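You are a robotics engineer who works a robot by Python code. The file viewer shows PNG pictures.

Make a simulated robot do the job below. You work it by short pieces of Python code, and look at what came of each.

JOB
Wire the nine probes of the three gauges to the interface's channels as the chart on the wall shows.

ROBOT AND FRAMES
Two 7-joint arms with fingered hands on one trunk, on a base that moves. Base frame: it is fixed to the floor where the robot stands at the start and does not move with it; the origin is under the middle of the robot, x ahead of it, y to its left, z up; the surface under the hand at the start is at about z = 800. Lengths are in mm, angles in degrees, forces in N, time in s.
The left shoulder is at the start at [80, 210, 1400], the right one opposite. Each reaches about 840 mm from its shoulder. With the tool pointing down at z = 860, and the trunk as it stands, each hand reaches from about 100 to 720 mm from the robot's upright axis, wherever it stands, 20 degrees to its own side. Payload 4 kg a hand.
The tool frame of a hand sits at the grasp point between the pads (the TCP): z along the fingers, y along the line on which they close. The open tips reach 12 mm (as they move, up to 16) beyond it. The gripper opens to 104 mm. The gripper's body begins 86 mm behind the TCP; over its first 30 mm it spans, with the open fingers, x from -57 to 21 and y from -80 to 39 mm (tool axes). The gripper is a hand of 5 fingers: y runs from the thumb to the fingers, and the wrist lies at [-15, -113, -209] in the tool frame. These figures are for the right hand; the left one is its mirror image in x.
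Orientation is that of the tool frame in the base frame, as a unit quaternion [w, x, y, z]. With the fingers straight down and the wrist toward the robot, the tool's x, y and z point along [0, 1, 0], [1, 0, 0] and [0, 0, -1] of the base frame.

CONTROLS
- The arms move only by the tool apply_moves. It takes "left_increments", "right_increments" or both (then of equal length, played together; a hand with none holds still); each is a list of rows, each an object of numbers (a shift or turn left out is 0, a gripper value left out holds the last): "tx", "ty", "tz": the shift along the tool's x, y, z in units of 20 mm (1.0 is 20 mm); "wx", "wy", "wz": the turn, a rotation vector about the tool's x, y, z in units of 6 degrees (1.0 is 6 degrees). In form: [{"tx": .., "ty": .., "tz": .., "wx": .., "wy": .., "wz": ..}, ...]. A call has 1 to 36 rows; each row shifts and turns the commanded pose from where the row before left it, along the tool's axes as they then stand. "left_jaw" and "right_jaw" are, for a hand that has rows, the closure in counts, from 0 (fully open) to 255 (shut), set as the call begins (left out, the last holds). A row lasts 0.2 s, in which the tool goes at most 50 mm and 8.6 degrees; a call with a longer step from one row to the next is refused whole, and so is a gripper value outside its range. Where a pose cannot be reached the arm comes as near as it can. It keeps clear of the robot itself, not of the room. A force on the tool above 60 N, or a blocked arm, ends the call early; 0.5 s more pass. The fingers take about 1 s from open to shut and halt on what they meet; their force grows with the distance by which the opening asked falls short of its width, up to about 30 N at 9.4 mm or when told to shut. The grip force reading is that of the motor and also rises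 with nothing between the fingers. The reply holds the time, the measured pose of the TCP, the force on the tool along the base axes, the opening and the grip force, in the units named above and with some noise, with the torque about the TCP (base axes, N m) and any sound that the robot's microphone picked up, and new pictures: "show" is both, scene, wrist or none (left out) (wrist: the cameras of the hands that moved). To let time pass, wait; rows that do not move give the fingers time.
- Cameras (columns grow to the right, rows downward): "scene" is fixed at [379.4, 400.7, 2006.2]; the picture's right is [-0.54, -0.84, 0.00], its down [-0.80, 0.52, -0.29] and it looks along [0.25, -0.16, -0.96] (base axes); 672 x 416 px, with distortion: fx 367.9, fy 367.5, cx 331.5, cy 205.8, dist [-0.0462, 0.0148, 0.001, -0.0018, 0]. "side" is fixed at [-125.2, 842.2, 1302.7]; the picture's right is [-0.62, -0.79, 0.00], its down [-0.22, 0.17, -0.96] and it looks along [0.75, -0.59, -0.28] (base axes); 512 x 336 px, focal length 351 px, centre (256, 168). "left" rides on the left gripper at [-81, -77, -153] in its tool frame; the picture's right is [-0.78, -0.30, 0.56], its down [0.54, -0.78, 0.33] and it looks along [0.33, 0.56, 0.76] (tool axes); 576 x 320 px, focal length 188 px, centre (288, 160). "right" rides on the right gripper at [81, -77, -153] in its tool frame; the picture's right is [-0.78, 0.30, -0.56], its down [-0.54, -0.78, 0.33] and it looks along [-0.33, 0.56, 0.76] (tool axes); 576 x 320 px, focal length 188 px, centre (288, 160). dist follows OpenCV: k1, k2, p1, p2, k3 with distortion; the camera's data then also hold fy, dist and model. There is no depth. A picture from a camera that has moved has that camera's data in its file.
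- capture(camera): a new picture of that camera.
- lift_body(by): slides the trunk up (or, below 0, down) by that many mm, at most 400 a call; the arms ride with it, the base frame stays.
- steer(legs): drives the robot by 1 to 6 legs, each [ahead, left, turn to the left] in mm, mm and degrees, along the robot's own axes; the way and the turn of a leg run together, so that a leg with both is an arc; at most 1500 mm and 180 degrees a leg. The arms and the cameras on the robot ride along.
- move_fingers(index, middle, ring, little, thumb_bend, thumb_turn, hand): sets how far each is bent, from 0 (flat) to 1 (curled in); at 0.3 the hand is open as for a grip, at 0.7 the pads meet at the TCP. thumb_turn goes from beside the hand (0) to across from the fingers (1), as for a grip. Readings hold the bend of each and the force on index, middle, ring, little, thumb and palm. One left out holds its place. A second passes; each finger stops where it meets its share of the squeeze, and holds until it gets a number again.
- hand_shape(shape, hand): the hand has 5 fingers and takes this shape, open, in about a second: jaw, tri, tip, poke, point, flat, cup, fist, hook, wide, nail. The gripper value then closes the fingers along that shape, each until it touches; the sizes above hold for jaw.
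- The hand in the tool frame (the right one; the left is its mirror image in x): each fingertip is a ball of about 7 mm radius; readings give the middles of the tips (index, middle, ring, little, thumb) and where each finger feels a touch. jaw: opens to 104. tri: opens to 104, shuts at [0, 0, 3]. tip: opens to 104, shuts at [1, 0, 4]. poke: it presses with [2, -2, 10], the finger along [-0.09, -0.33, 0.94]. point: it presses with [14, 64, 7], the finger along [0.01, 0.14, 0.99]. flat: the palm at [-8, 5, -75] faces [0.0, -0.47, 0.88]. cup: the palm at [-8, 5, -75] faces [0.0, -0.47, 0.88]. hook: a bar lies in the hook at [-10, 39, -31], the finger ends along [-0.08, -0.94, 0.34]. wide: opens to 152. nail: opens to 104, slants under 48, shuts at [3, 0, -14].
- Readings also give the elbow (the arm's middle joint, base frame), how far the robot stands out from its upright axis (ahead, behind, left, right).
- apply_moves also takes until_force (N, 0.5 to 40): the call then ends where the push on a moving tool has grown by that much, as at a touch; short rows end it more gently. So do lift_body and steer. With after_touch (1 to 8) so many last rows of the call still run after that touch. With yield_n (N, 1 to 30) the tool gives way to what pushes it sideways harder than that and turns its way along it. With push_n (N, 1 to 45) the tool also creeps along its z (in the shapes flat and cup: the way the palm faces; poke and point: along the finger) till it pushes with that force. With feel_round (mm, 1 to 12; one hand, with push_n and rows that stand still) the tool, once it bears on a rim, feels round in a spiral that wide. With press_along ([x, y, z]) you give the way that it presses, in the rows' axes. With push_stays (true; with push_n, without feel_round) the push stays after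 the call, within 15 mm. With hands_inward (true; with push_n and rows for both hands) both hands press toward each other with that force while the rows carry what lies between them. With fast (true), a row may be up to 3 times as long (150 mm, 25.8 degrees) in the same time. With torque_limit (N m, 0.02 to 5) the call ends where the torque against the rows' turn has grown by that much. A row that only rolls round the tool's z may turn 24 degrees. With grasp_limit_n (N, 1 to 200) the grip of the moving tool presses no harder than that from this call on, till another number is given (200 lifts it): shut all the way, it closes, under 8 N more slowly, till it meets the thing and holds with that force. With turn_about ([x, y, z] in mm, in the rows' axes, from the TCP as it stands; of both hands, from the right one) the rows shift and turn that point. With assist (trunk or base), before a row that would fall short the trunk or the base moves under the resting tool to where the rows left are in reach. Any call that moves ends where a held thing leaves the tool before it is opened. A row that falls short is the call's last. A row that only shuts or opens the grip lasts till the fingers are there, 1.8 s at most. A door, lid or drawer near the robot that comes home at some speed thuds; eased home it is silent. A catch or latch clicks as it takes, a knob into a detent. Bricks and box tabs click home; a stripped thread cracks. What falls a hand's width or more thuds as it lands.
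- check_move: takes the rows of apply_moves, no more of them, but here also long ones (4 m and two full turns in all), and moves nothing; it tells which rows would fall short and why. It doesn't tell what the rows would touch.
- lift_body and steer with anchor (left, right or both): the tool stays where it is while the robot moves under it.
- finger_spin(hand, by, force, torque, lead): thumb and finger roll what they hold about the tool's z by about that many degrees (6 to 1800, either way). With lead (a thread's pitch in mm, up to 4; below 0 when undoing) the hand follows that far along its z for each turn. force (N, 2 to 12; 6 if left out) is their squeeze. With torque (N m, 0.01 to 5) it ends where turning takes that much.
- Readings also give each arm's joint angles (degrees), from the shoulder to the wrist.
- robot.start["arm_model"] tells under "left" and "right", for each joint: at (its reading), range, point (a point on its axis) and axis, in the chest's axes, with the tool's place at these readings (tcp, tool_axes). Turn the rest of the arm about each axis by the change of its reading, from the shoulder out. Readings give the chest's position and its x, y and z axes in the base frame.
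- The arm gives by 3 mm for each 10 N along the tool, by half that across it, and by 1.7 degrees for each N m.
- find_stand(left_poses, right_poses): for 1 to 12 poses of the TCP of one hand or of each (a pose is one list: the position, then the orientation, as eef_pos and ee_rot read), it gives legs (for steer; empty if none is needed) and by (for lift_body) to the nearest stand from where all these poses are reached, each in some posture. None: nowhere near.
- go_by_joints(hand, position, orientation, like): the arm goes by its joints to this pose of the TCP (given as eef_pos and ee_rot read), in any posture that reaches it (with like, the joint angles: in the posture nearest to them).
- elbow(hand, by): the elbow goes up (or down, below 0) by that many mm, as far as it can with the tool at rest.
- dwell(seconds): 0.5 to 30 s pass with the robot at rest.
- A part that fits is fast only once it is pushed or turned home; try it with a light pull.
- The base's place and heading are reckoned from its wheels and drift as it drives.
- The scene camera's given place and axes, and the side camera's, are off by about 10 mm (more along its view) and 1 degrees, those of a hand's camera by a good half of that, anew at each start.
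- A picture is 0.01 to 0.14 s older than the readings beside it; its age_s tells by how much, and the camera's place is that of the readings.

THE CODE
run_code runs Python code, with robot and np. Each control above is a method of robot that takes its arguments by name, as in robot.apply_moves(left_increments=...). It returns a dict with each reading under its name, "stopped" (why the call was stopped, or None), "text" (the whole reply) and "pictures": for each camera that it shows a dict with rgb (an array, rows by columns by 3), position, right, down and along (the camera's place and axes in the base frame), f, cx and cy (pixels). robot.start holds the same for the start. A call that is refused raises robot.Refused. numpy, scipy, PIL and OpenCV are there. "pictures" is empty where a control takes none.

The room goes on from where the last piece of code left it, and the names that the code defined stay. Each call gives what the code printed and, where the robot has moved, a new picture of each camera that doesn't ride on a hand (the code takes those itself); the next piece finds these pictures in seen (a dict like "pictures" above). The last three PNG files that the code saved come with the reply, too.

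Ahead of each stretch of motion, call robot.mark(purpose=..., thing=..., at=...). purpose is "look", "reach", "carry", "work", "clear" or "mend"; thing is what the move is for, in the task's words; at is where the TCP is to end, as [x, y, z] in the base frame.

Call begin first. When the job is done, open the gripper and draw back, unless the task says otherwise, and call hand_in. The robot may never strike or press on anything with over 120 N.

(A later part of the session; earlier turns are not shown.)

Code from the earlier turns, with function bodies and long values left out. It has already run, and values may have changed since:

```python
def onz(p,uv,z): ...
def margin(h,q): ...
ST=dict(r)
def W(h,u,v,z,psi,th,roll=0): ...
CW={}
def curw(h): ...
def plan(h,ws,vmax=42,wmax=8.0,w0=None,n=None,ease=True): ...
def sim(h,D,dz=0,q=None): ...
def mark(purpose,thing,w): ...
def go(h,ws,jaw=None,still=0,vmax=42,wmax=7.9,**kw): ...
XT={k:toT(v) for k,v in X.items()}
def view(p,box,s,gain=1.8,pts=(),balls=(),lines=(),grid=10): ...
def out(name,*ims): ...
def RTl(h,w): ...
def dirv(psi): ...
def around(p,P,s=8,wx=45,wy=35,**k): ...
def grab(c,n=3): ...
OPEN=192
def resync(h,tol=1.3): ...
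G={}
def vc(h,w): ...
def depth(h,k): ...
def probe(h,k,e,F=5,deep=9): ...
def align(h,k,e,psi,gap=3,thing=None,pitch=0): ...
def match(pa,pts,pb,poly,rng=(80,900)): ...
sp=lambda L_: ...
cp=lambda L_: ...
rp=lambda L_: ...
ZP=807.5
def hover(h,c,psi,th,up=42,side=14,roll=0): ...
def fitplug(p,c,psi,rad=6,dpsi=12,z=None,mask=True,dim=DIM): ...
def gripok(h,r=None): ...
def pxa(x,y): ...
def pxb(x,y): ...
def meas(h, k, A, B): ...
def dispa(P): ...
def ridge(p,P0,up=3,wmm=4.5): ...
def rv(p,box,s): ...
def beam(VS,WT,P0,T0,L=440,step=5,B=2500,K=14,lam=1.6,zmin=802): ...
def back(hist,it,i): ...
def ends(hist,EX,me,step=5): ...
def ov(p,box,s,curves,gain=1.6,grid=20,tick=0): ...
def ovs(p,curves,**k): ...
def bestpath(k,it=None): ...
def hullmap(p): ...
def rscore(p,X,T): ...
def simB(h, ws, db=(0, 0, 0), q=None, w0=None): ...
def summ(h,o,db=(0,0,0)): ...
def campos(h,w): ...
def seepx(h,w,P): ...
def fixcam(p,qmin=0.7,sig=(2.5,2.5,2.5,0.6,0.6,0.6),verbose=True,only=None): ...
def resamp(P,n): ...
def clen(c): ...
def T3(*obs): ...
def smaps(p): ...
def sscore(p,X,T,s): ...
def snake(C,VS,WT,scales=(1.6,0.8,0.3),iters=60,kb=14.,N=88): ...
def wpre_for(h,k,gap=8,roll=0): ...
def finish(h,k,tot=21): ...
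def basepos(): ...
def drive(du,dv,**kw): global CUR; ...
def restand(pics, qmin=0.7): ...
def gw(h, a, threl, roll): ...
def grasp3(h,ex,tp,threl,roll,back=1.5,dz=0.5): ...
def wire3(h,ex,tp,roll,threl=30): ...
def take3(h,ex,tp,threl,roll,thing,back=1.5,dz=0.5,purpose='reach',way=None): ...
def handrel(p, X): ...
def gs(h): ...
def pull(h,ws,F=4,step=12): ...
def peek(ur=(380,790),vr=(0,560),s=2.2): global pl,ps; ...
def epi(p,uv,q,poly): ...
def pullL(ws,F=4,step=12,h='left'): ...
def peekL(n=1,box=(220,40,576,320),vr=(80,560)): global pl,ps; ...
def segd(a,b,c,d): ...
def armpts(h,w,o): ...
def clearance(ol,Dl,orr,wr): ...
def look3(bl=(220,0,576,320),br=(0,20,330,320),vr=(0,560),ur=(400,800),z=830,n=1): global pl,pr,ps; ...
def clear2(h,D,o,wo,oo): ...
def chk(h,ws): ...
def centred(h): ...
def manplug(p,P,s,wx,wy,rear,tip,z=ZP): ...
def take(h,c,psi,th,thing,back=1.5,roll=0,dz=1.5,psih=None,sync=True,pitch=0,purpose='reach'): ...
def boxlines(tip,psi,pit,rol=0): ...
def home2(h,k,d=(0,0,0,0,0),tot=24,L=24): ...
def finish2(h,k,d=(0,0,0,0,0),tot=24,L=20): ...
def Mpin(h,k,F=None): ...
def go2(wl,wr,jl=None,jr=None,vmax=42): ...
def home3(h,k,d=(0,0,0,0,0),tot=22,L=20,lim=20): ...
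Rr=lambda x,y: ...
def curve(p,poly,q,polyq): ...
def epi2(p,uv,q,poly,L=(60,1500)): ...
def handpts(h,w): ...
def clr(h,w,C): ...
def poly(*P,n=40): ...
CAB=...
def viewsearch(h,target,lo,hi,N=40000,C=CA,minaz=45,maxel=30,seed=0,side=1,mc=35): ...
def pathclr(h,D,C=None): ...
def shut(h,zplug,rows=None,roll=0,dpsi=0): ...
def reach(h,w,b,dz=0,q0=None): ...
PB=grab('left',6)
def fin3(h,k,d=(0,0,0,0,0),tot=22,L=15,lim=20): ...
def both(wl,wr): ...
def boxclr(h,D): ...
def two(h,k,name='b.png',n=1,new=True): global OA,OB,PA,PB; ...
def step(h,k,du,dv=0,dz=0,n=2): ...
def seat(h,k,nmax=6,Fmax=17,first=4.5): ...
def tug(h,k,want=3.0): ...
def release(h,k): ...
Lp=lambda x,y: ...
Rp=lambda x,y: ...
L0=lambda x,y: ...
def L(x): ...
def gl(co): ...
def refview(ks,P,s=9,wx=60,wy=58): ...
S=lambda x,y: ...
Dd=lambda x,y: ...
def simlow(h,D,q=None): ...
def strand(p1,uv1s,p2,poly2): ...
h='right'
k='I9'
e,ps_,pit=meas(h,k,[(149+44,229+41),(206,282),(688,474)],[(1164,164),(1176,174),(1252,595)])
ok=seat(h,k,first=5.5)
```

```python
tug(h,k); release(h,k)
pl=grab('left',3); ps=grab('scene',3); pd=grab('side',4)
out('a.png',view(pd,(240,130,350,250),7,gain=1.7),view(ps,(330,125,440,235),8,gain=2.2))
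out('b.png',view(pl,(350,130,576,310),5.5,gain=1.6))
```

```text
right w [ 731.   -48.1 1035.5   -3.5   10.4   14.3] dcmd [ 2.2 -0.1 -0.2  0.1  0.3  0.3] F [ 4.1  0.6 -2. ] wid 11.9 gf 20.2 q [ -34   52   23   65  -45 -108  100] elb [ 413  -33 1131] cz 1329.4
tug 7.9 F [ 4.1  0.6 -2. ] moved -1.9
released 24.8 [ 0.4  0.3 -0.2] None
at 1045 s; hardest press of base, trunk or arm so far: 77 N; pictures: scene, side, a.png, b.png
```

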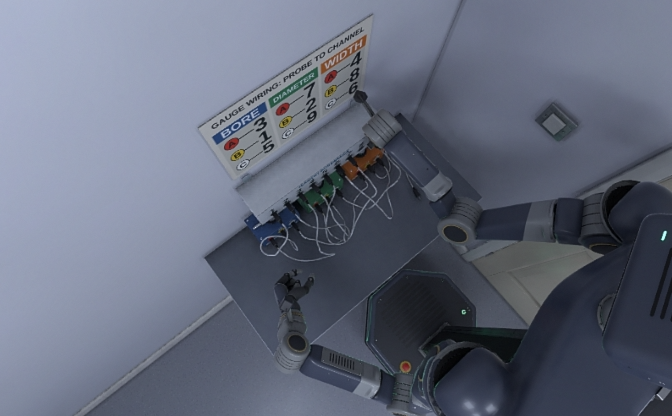

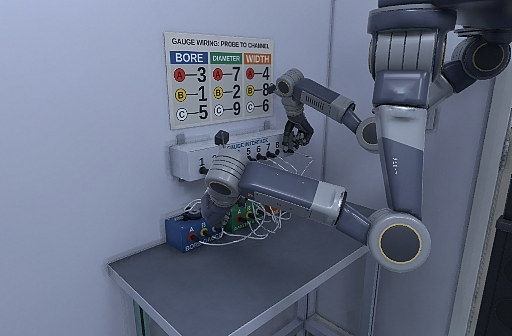

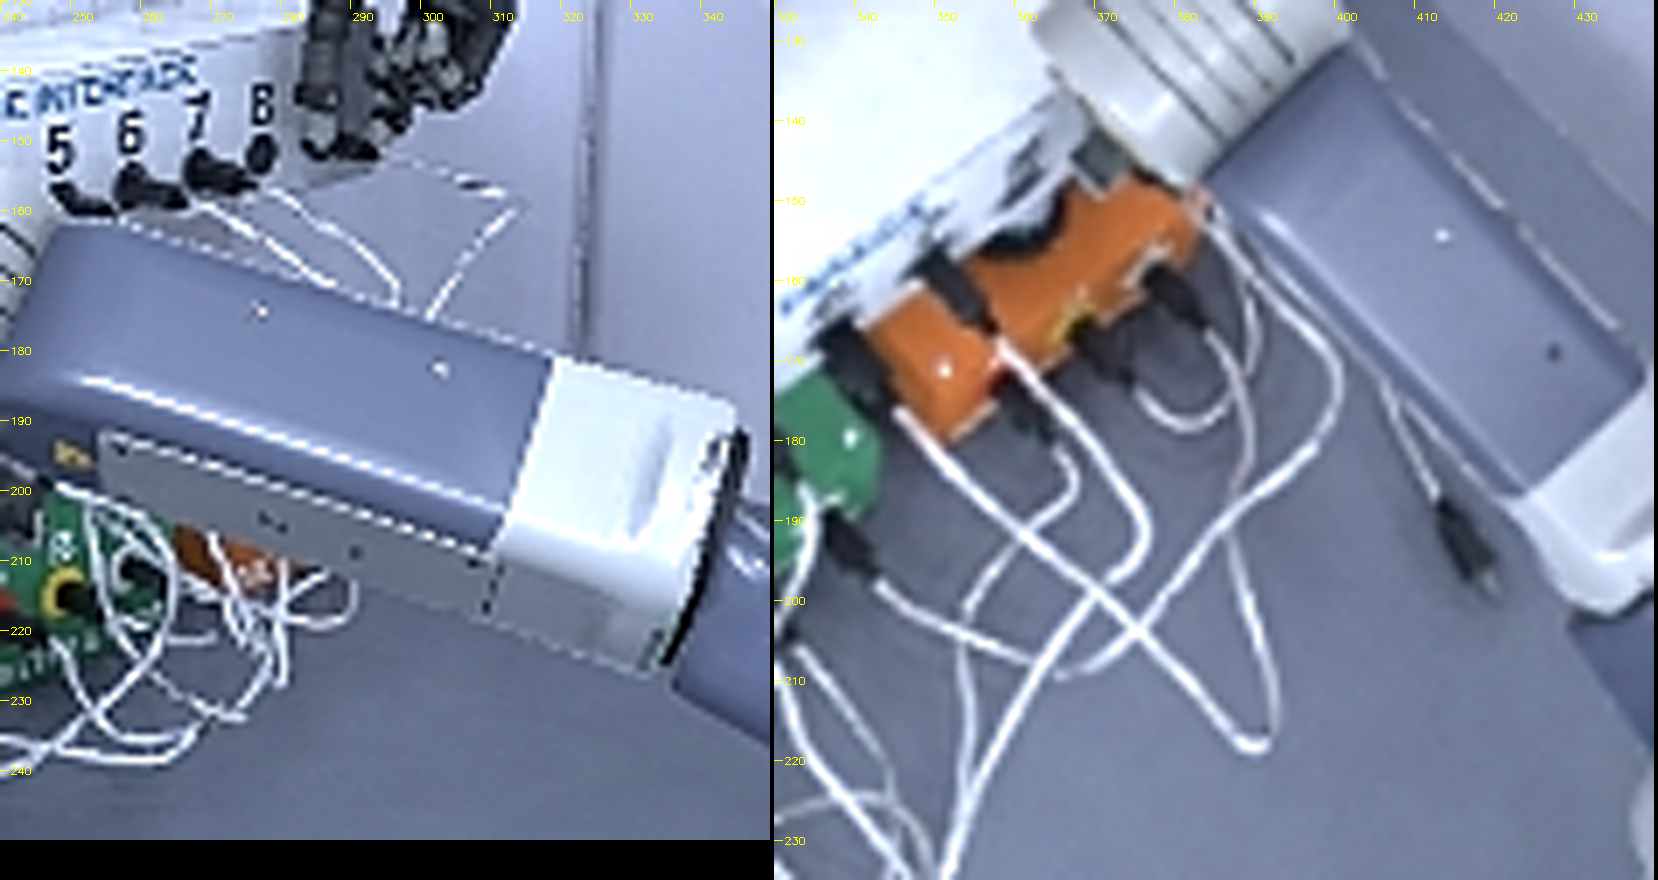

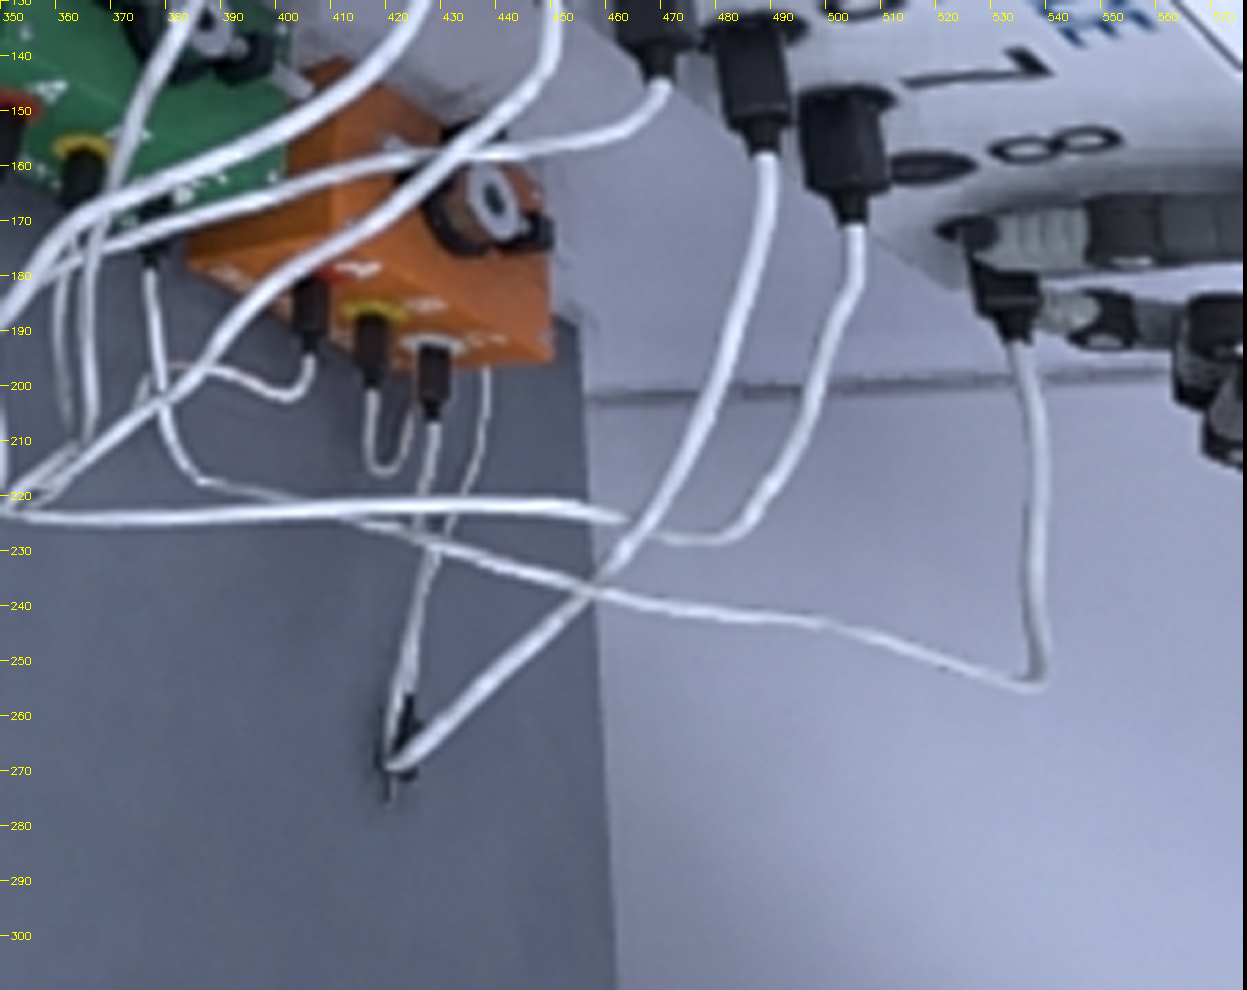

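```python
m1=strand(pl,[(536,195),(538,215),(538,240),(538,254),(520,249),(500,243.5),(475,241),(450,236),(425,228),(400,220.5),(386,217.5),(379,205),(377,185)],ps,[(375,142),(383,150),(390,159),(399,168),(400.5,174),(397,181),(388,188),(376,203),(368,209.5),(355,205),(343,198)])
CAB['M1']=np.vstack([np.linspace(m1[i],m1[i+1],5)[:-1] for i in range(len(m1)-1)])
CA=np.vstack([np.array(CAB[k_]) for k_ in CAB])
tipR=onz(ps,np.array([420.,199.5]),ZP); rearR=onz(ps,np.array([412.5,187.]),ZP); tl=onz(pl,np.array([420.5,276.3]),ZP); print(tipR,rearR,tl)
psiR=np.degrees(np.arctan2(*(tipR-rearR)[[1,0]])); print(psiR)
tipR=(tipR+tl)/2; psiR=168.; cR=tipR-dirv(psiR)*27.5; print(cR)
wg,wh=hover(h,cR,psiR,12,up=44,side=8); print(wg,wh,pathclr(h,[wg,wh]))
resync(h,1.8); w0=CW[h].copy()
for ws in ([w0+[-10,0,30,0,0,0],W(h,640,-15,1080,24,14,12),W(h,550,-10,1045,66,18,7),W(h,515,-60,960,112,20,3),W(h,540,-115,890,150,15,0),wh],
           [w0+[-10,0,30,0,0,0],W(h,640,0,1078,22,14,12),W(h,555,15,1035,65,20,6),W(h,505,-45,945,110,22,3),W(h,530,-112,885,148,16,0),wh]):
    D=plan(h,ws); print(len(D)); print([m[0] for m in pathclr(h,D)]); print(boxclr(h,D))
    o=sim(h,D); print(summ(h,o)); print([np.round(x[2]).astype(int).tolist() for x in o[::3]]); o2=simlow(h,D); print(summ(h,o2)); print([np.round(x[2]).astype(int).tolist() for x in o2[::3]]); print([round(margin(h,x[0]).min()) for x in o2])
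    chk(h,ws)
```

```text
(536, 195) [ 631.  134. 1077.] 0.1
(538, 215) [ 614.  125. 1073.] 0.1
(538, 240) [ 595.  111. 1066.] 0.1
(538, 254) [ 609.  -22. 1027.] 0.0
(520, 249) [ 617.  -39. 1006.] 0.0
(500, 243.5) [ 604.   39. 1013.] 0.0
(475, 241) [622. -38. 953.] 0.0
(450, 236) [630. -51. 909.] 0.0
(425, 228) [612.  64. 933.] 0.0
(400, 220.5) [624.  62. 886.] 0.1
(386, 217.5) [633.  51. 845.] 0.1
(379, 205) [657.  62. 833.] 0.1
(377, 185) [697.  81. 839.] 0.1
[ 548.9 -122.7  807.5] [ 598.2 -133.4  807.5] [ 545.4 -121.1  807.5]
167.70137840376813
[ 574.1 -127.6  807.5]
[ 576.8 -128.2  813.1  168.    12.     0. ] [ 575.1 -136.   857.1  168.    12.     0. ] [(35, 0, 8, [666.0, -70.0, 856.0]), (45, 1, 4, [630.0, -51.0, 909.0])]
24
[66, 62, 56, 55, 42, 33, 30, 26, 28, 33, 35, 32, 33, 39, 40, 42, 43, 46, 52, 54, 54, 50, 46, 45]
[13, 41, 57, 70, 84, 99, 114, 126, 136, 143, 148, 153, 159, 164, 167, 167, 162, 155, 147, 140, 134, 126, 108, 101]
q[-105, -30, 97, 76, 68, -83, -66] err80 m2/2 elb[252, -311, 1068]
[[413, -17, 1140], [336, 23, 1119], [264, 16, 1091], [222, -64, 1046], [205, -200, 1032], [180, -242, 1043], [210, -219, 1034], [250, -306, 1065]]
q[15, 21, 0, 68, 37, -100, -85] err0 m15/7 elb[317, -186, 1042]
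[[409, -7, 1145], [333, 29, 1122], [281, -15, 1073], [250, -120, 1032], [198, -177, 1031], [177, -161, 1034], [218, -161, 1029], [278, -177, 1033]]
[7, 8, 11, 11, 11, 11, 11, 11, 11, 13, 18, 21, 21, 23, 25, 29, 28, 25, 22, 19, 17, 15, 15, 15]
24 every row is in reach
24
[66, 59, 50, 49, 37, 26, 20, 11, 13, 23, 21, 29, 32, 35, 43, 49, 52, 57, 58, 58, 57, 51, 46, 45]
[13, 42, 59, 74, 89, 102, 115, 125, 133, 141, 148, 157, 165, 172, 177, 177, 170, 162, 155, 142, 133, 126, 109, 101]
q[-105, -29, 98, 76, 67, -84, -66] err81 m2/2 elb[250, -306, 1065]
[[413, -17, 1140], [330, 26, 1118], [256, 10, 1086], [222, -91, 1038], [197, -226, 1037], [169, -267, 1054], [199, -232, 1038], [248, -298, 1061]]
q[14, 21, 0, 68, 37, -100, -85] err0 m15/7 elb[317, -185, 1042]
[[409, -7, 1145], [327, 31, 1122], [277, -23, 1068], [249, -135, 1031], [179, -186, 1034], [158, -163, 1038], [208, -159, 1030], [274, -176, 1032]]
[7, 8, 11, 10, 11, 11, 11, 11, 14, 18, 23, 23, 23, 24, 27, 31, 32, 27, 24, 20, 18, 16, 15, 15]
24 every row is in reach
at 1045 s; hardest press of base, trunk or arm so far: 77 N; pictures: scene, side
```

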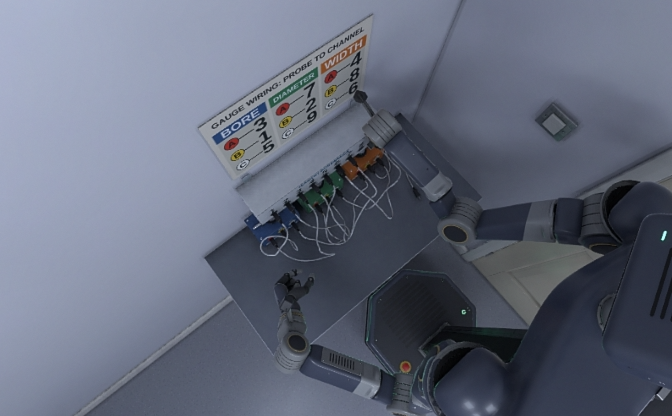

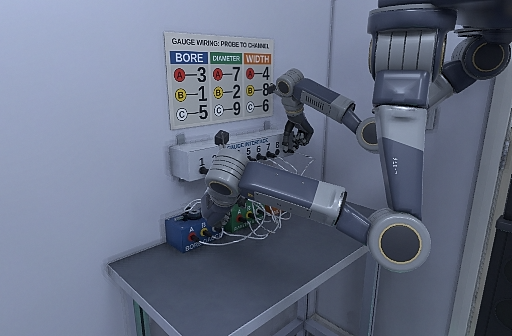

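```python
apex=T3((pl,np.array([538.,254.5])),(pd,np.array([314.,158.5])))
m1=np.array([[710,-48,1031],[660,-44,1031],apex,[612,-25,990],[620,-5,935],[628,35,870],[635,52,843],[657,62,833],[710,86,843]],float)
CAB['M1']=np.vstack([np.linspace(m1[i],m1[i+1],7)[:-1] for i in range(len(m1)-1)]); CA=np.vstack([np.array(CAB[k_]) for k_ in CAB])
ws=[w0+[-10,0,30,0,0,0],W(h,635,-18,1080,24,14,12),W(h,545,-15,1048,66,18,7),W(h,512,-62,960,112,20,3),W(h,540,-115,890,150,15,0),wh]
D=plan(h,ws); cl=[m[0] for m in pathclr(h,D)]; print(cl)
assert min(cl)>12
mark('reach',"free plug of WIDTH B's lead",wg)
go(h,ws,jaw=OPEN,still=1)
p=grab('right',3); P=np.array([cR[0],cR[1],ZP])
out('a.png',around(p,P,12,36,30,gain=2.2,grid=0,lines=boxlines(cR+dirv(psiR)*27.5,psiR,0)),around(p,P,12,36,30,gain=2.2,grid=0))
out('b.png',view(p,(0,0,576,320),2.6,gain=1.6,grid=50))
```

```text
[ 608.8  -23.7 1028.3] [np.float64(1.9), np.float64(0.5)]
[20, 29, 30, 33, 34, 33, 30, 29, 32, 38, 40, 36, 37, 42, 43, 46, 49, 51, 54, 59, 66, 69, 61, 57]
right w [ 573.3 -135.2  856.3  167.9   12.     0.1] dcmd [-1.8  0.8 -0.8 -0.1 -0.   0.1] F [0.  0.4 0.3] wid 24.8 gf 0.1 q [ -17   26   49   69   14 -106  -97] elb [ 341 -113 1053] cz 1329.4
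at 1050 s; hardest press of base, trunk or arm so far: 77 N; pictures: scene, side, a.png, b.png
```

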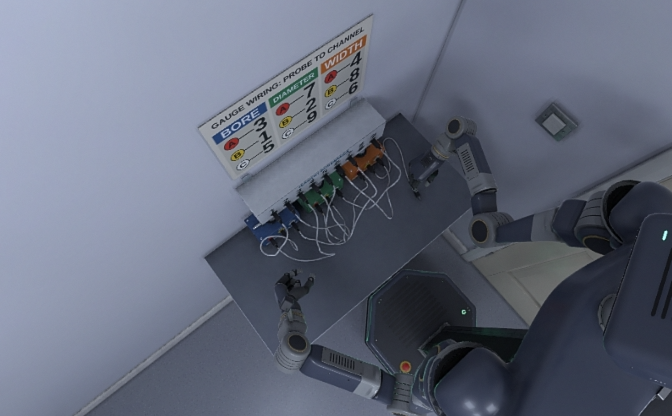

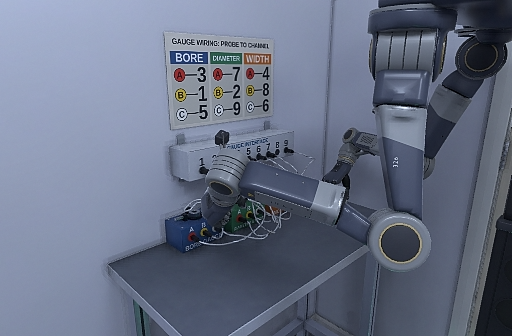

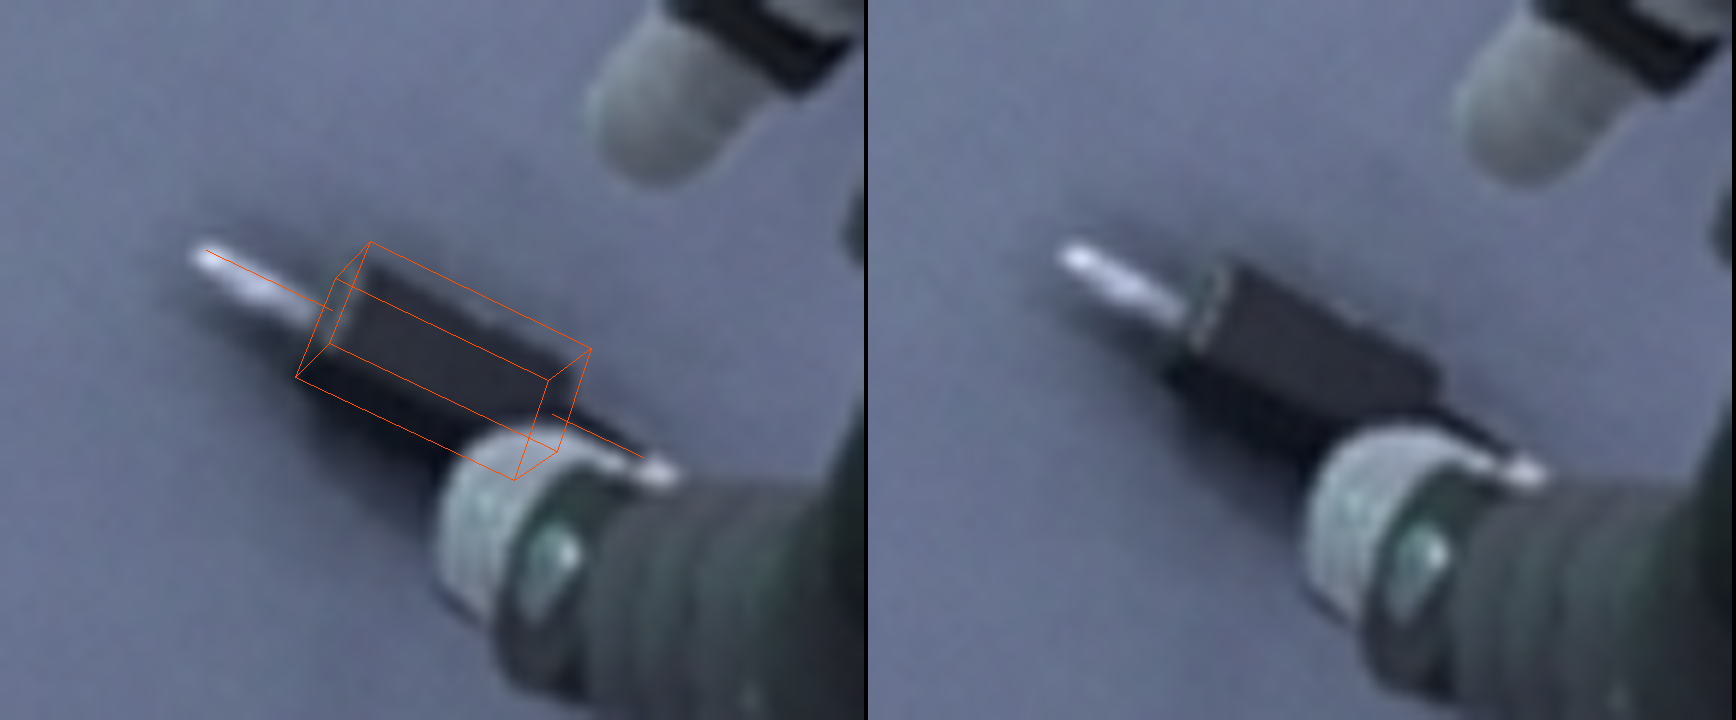

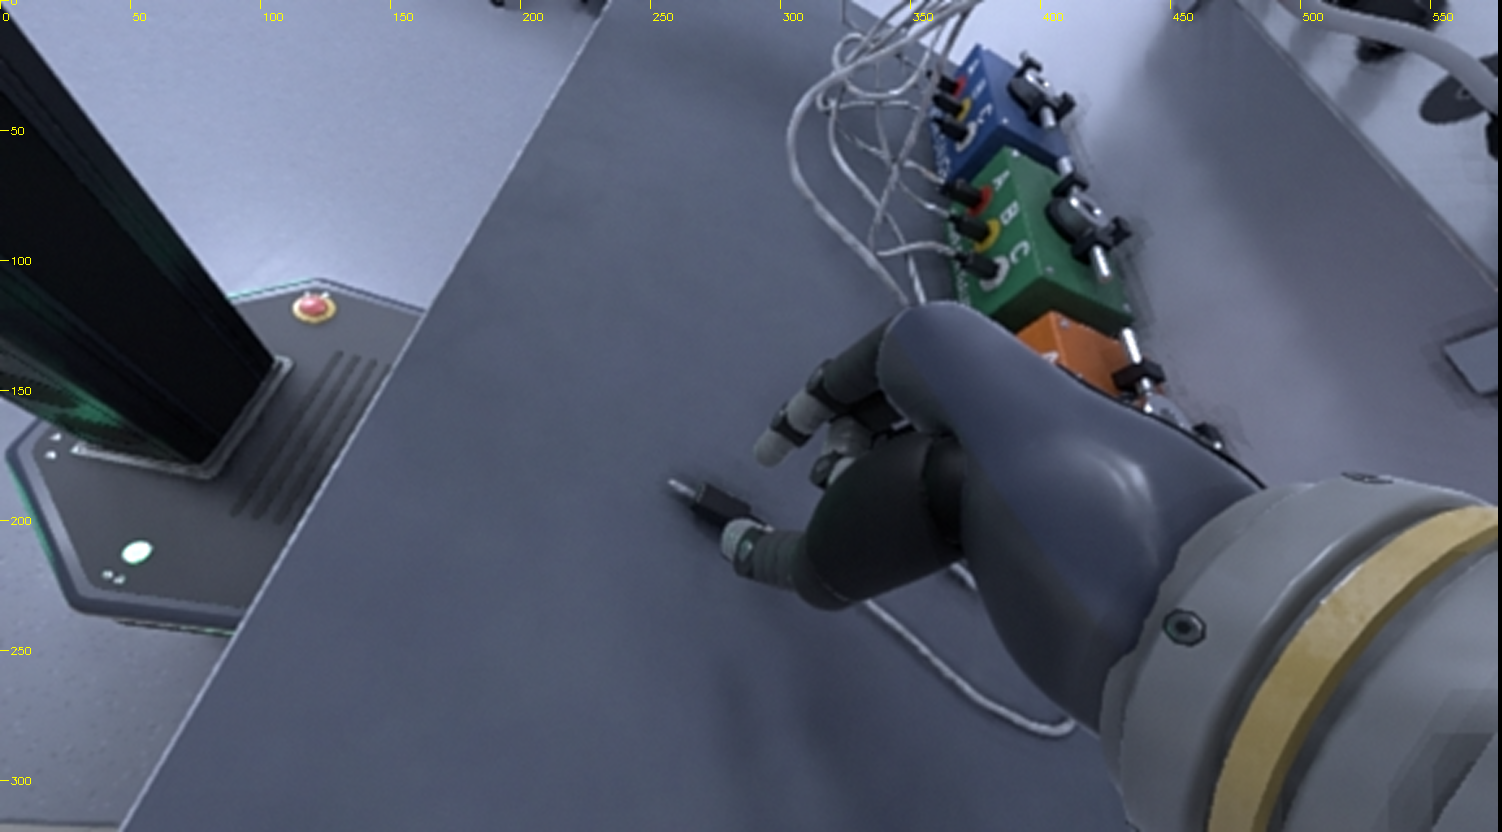

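```python
c,psi=manplug(p,P,12,36,30,(636,463),(198,252))
c2=c+dirv(psi+90)*1.1
take('right',c2,psi,12,"free plug of WIDTH B's lead",back=2,dz=1.8)
f=np.array(ST['right_fingertips']); w=curw('right'); R=RTl('right',w); print(w,[w[:3]+R@f[i] for i in (0,4)])
p=grab('right',3); ps=grab('scene',3)
out('a.png',around(p,P,12,36,30,gain=2.2,grid=0),view(ps,(330,125,440,235),7,gain=2.2))
```

```text
manual [ 573.2 -128.2  807.5] 167.7 len 51.6
right w [ 577.4 -129.8  813.4  167.6   11.8   -0.4] dcmd [ 1.7  0.1  0.5 -0.1 -0.2 -0.4] F [-0.5 -0.2  0.5] wid 24.8 gf 0.0 q [ -15   26   48   60   14  -98 -101] elb [ 343 -117 1054] cz 1329.3
grip 7.4 [19.0, 0.0, 0.0, 0.0, 19.0, 0.1] [[1.4, 5.3, 3.6], None, None, None, [-0.3, -7.8, 2.9]] [0.3 0.8 0. ]
{'th': 11.750567168115552, 'dz': 2.1645843128231945, 'roll': 0, 'dpsi': 0.0} [ 575.6 -130.9  809.7]
pinch middle [ 0.5 -1.2  3.2]
[ 577.  -129.7  813.   167.6   11.8   -0.4] [array([ 576.7, -119.7,  809.7]), array([ 574.7, -142.7,  809.1])]
at 1054 s; hardest press of base, trunk or arm so far: 77 N; pictures: scene, side, a.png
```

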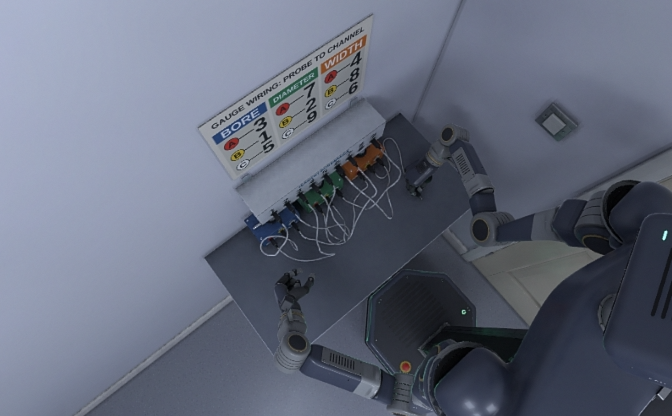

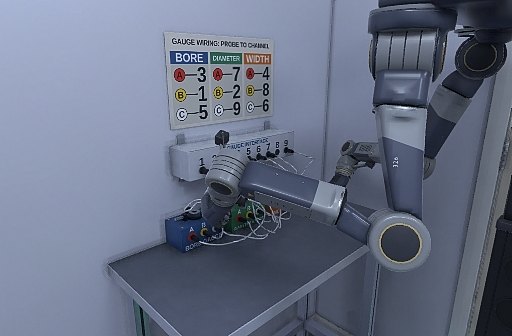

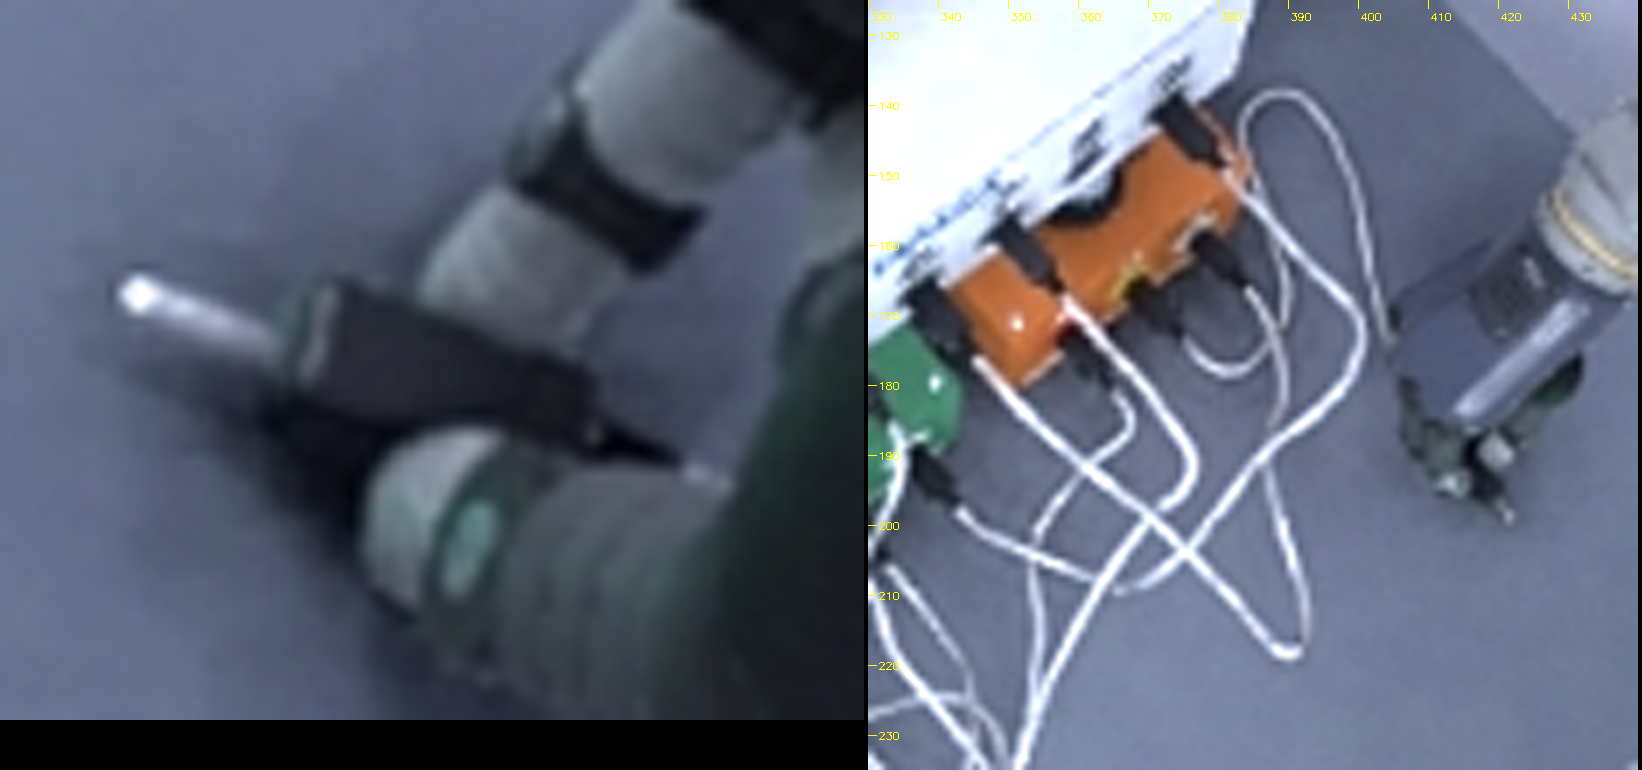

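```python
resync(h,1.8); w0=CW[h].copy(); k='I8'
wp=wpre_for(h,k,12,14); print(wp)
ws=[w0+[-22,4,26,-3,0,0],W(h,503,-105,880,140,18,5),W(h,505,-35,955,103,22,4),W(h,552,2,1042,62,20,7),W(h,640,-1,1060,18,14,12),wp]
D=plan(h,ws); print(len(D)); print([m[0] for m in pathclr(h,D)]); print(boxclr(h,D))
o=sim(h,D); print(summ(h,o)); print([np.round(x[2]).astype(int).tolist() for x in o[::3]]); o2=simlow(h,D); print(summ(h,o2)); print([np.round(x[2]).astype(int).tolist() for x in o2[::3]]); print([round(margin(h,x[0]).min()) for x in o2])
chk(h,ws); print(np.round(D[-8:]))
```

```text
[ 705.7   -5.6 1035.2   -0.    11.8   14. ]
23
[46, 64, 74, 79, 78, 69, 57, 49, 45, 42, 38, 37, 33, 34, 31, 23, 16, 15, 18, 20, 21, 15, 14]
[110, 135, 141, 147, 154, 166, 170, 174, 178, 178, 174, 167, 158, 150, 143, 135, 127, 116, 103, 88, 69, 44, 32]
q[-53, 58, 51, 67, -68, -98, 95] err0 m17/6 elb[365, 43, 1158]
[[322, -118, 1046], [226, -149, 1029], [176, -194, 1035], [158, -220, 1043], [216, -171, 1029], [270, -107, 1037], [308, -30, 1071], [354, 36, 1142]]
q[-47, 53, 38, 67, -57, -104, 98] err0 m11/6 elb[376, 15, 1137]
[[316, -130, 1043], [223, -159, 1029], [180, -156, 1033], [149, -179, 1040], [217, -172, 1029], [279, -120, 1036], [299, -16, 1077], [362, 18, 1129]]
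[15, 15, 17, 19, 22, 25, 29, 33, 29, 25, 22, 21, 21, 17, 12, 9, 6, 6, 8, 11, 10, 11, 11]
23 every row is in reach
[[ 569.    2. 1049.   51.   19.    8.]
 [ 583.    1. 1053.   43.   18.    9.]
 [ 598.    1. 1057.   35.   17.   10.]
 [ 616.    0. 1059.   27.   15.   11.]
 [ 636.   -1. 1060.   20.   14.   12.]
 [ 660.   -2. 1056.   12.   13.   13.]
 [ 691.   -4. 1042.    4.   12.   14.]
 [ 706.   -6. 1035.   -0.   12.   14.]]
at 1054 s; hardest press of base, trunk or arm so far: 77 N; pictures: scene, side
```

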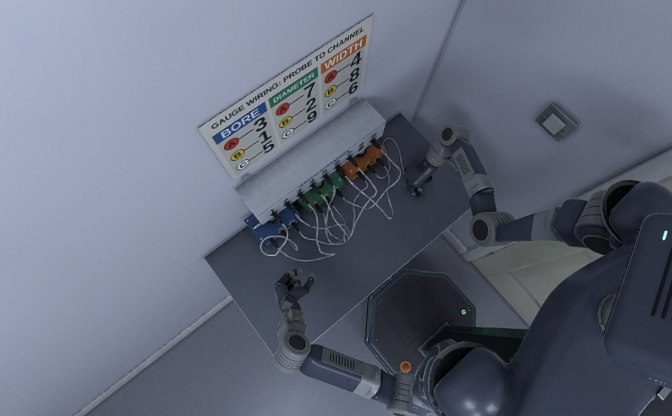

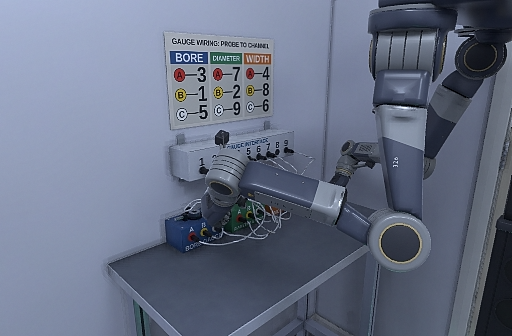

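```python
G[h]['dpsi']=4.0; wp=wpre_for(h,k,12,14); ws[-1]=wp; ws[-2]=W(h,640,0,1060,15,14,12)
mark('carry',"WIDTH B's lead to channel 8",wp)
go(h,ws,still=2)
print(ST['right_touch'],ST['right_finger forces'])
two(h,k); refview(['I7','I8','I9'],XT['I8']+[-20,0,0],9,60,58)
out('c.png',view(PB,(260,100,576,320),4.5,gain=1.6,grid=50))
```

```text
right w [ 706.1   -5.2 1035.6   -4.3   12.    14. ] dcmd [ 0.4  0.3  0.4 -0.3  0.2  0. ] F [-0.3 -0.1  0.4] wid 7.4 gf 20.0 q [ -46   53   35   67  -55 -106  103] elb [ 379    9 1136] cz 1328.8
[[2.3, 5.7, 4.2], None, None, None, [0.6, -8.1, 2.8]] [19.2, 0.1, 0.0, 0.0, 19.2, 0.0]
model hole A [137. 236.] B [1158.  157.] touch [2.3, 5.7, 4.2] [0.6, -8.1, 2.8] 19.2
at 1059 s; hardest press of base, trunk or arm so far: 77 N; pictures: scene, side, b.png, a.png, c.png
```

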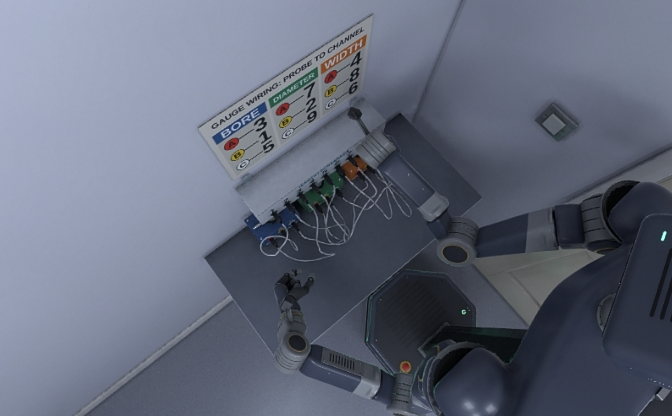

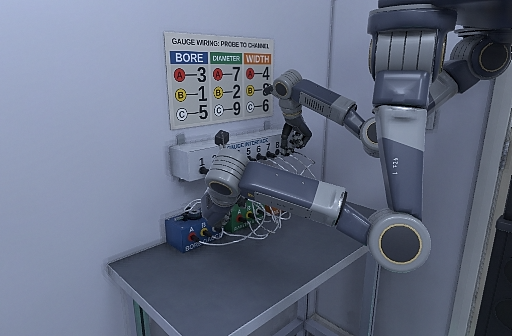

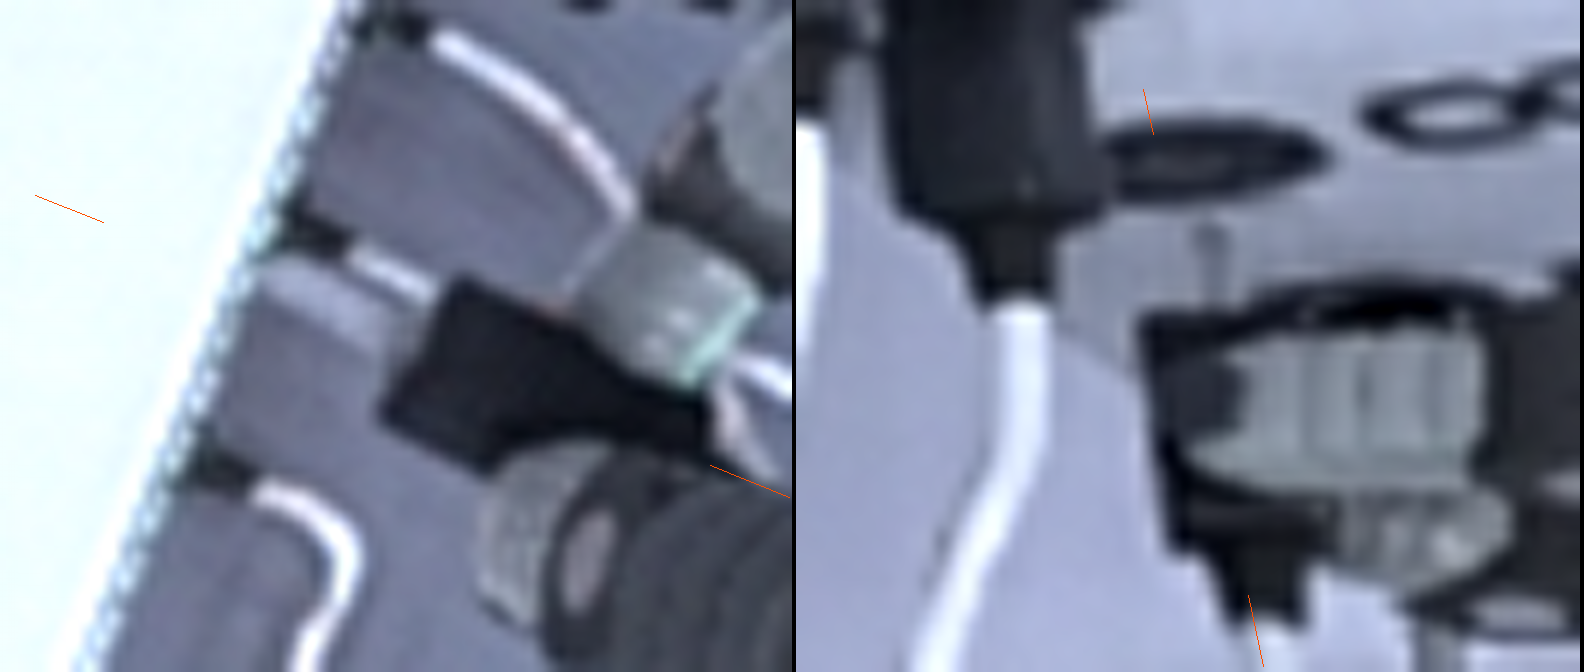

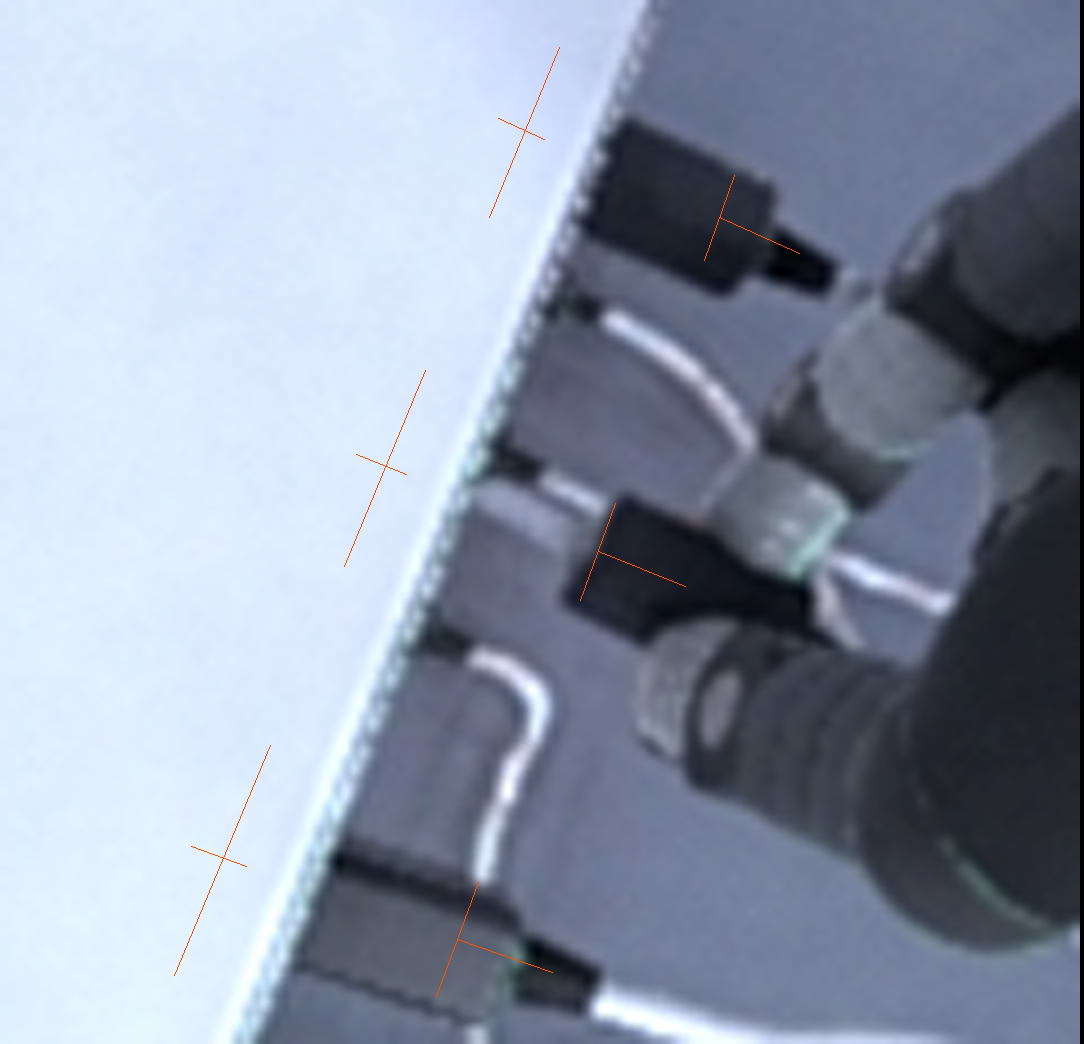

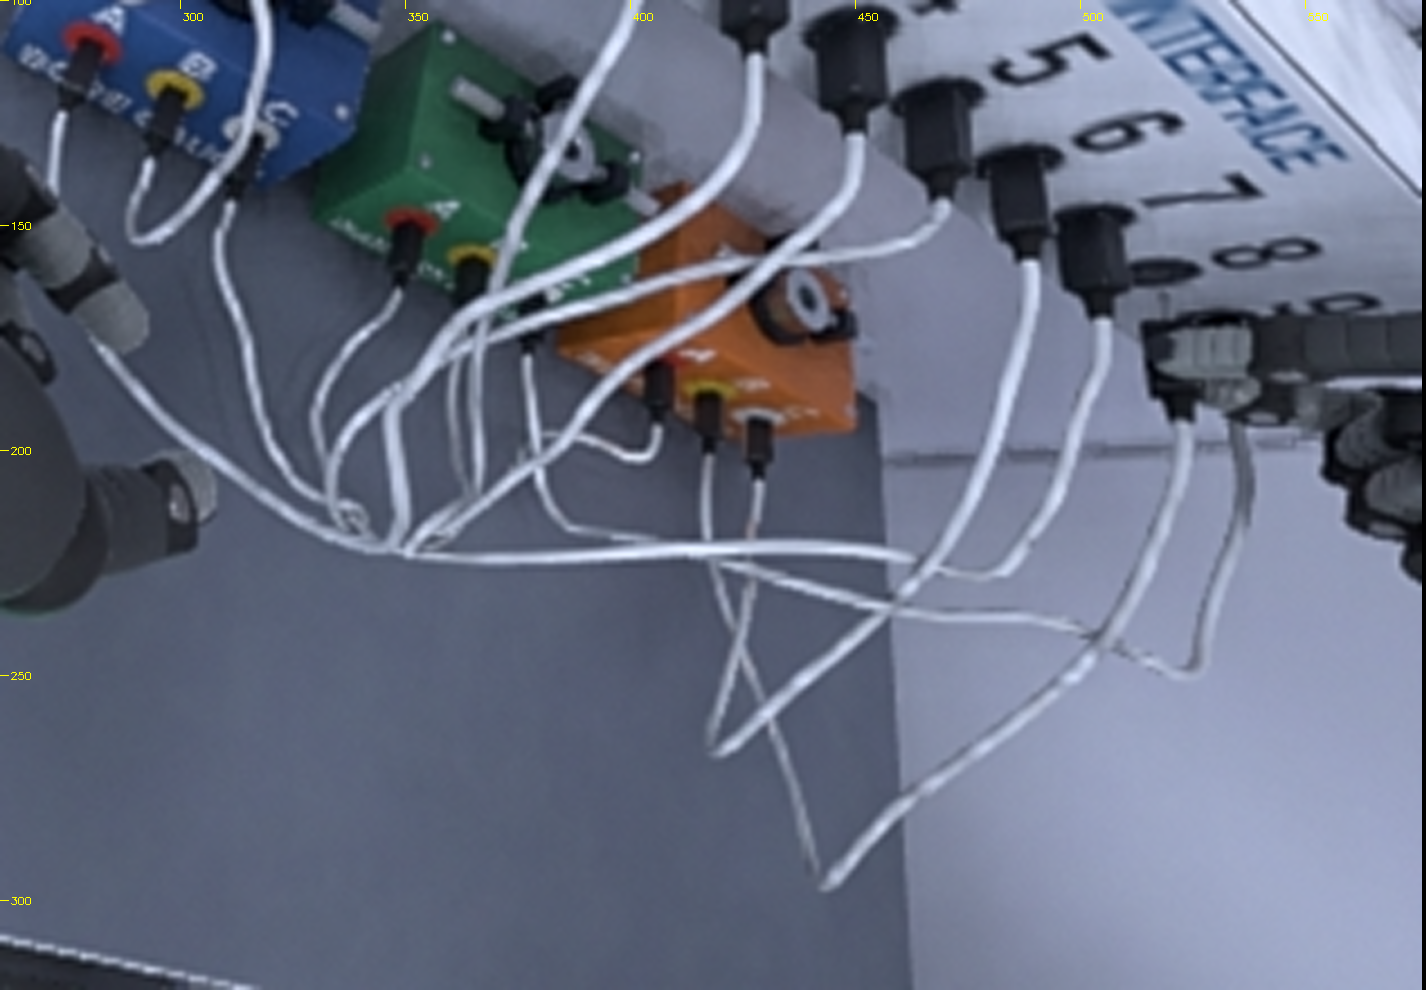

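```python
e,ps_,pit=meas(h,k,[(137+51,236+35),(258,282),(705,457)],[(1183,161),(1209,226),(1268,625)])
align(h,k,e,np.clip(ps_*0.8,-3,3),2.5,"WIDTH B's plug into channel 8",pitch=float(np.clip(pit*0.7,-2,2)))
two(h,k); refview(['I7','I8','I9'],XT['I8']+[-20,0,0],9,60,58)
```

```text
tip [-6.6 -1.9  0.1] res [ 1.  -0.2 -0.4 -0.6] psi 1.0 pitch 2.4
right w [ 710.2   -5.2 1036.    -4.6   10.3   14.1] dcmd [ 0.2 -1.8 -0.   0.2  0.2  0.1] F [ 0.8  0.  -0.9] wid 7.4 gf 20.6 q [ -44   55   35   64  -56 -107  103] elb [ 391    9 1143] cz 1328.8
model hole A [141. 235.] B [1155.  149.] touch [2.2, 4.4, 4.2] [0.9, -7.9, 2.8] 19.3
at 1060 s; hardest press of base, trunk or arm so far: 77 N; pictures: scene, side, b.png, a.png
```

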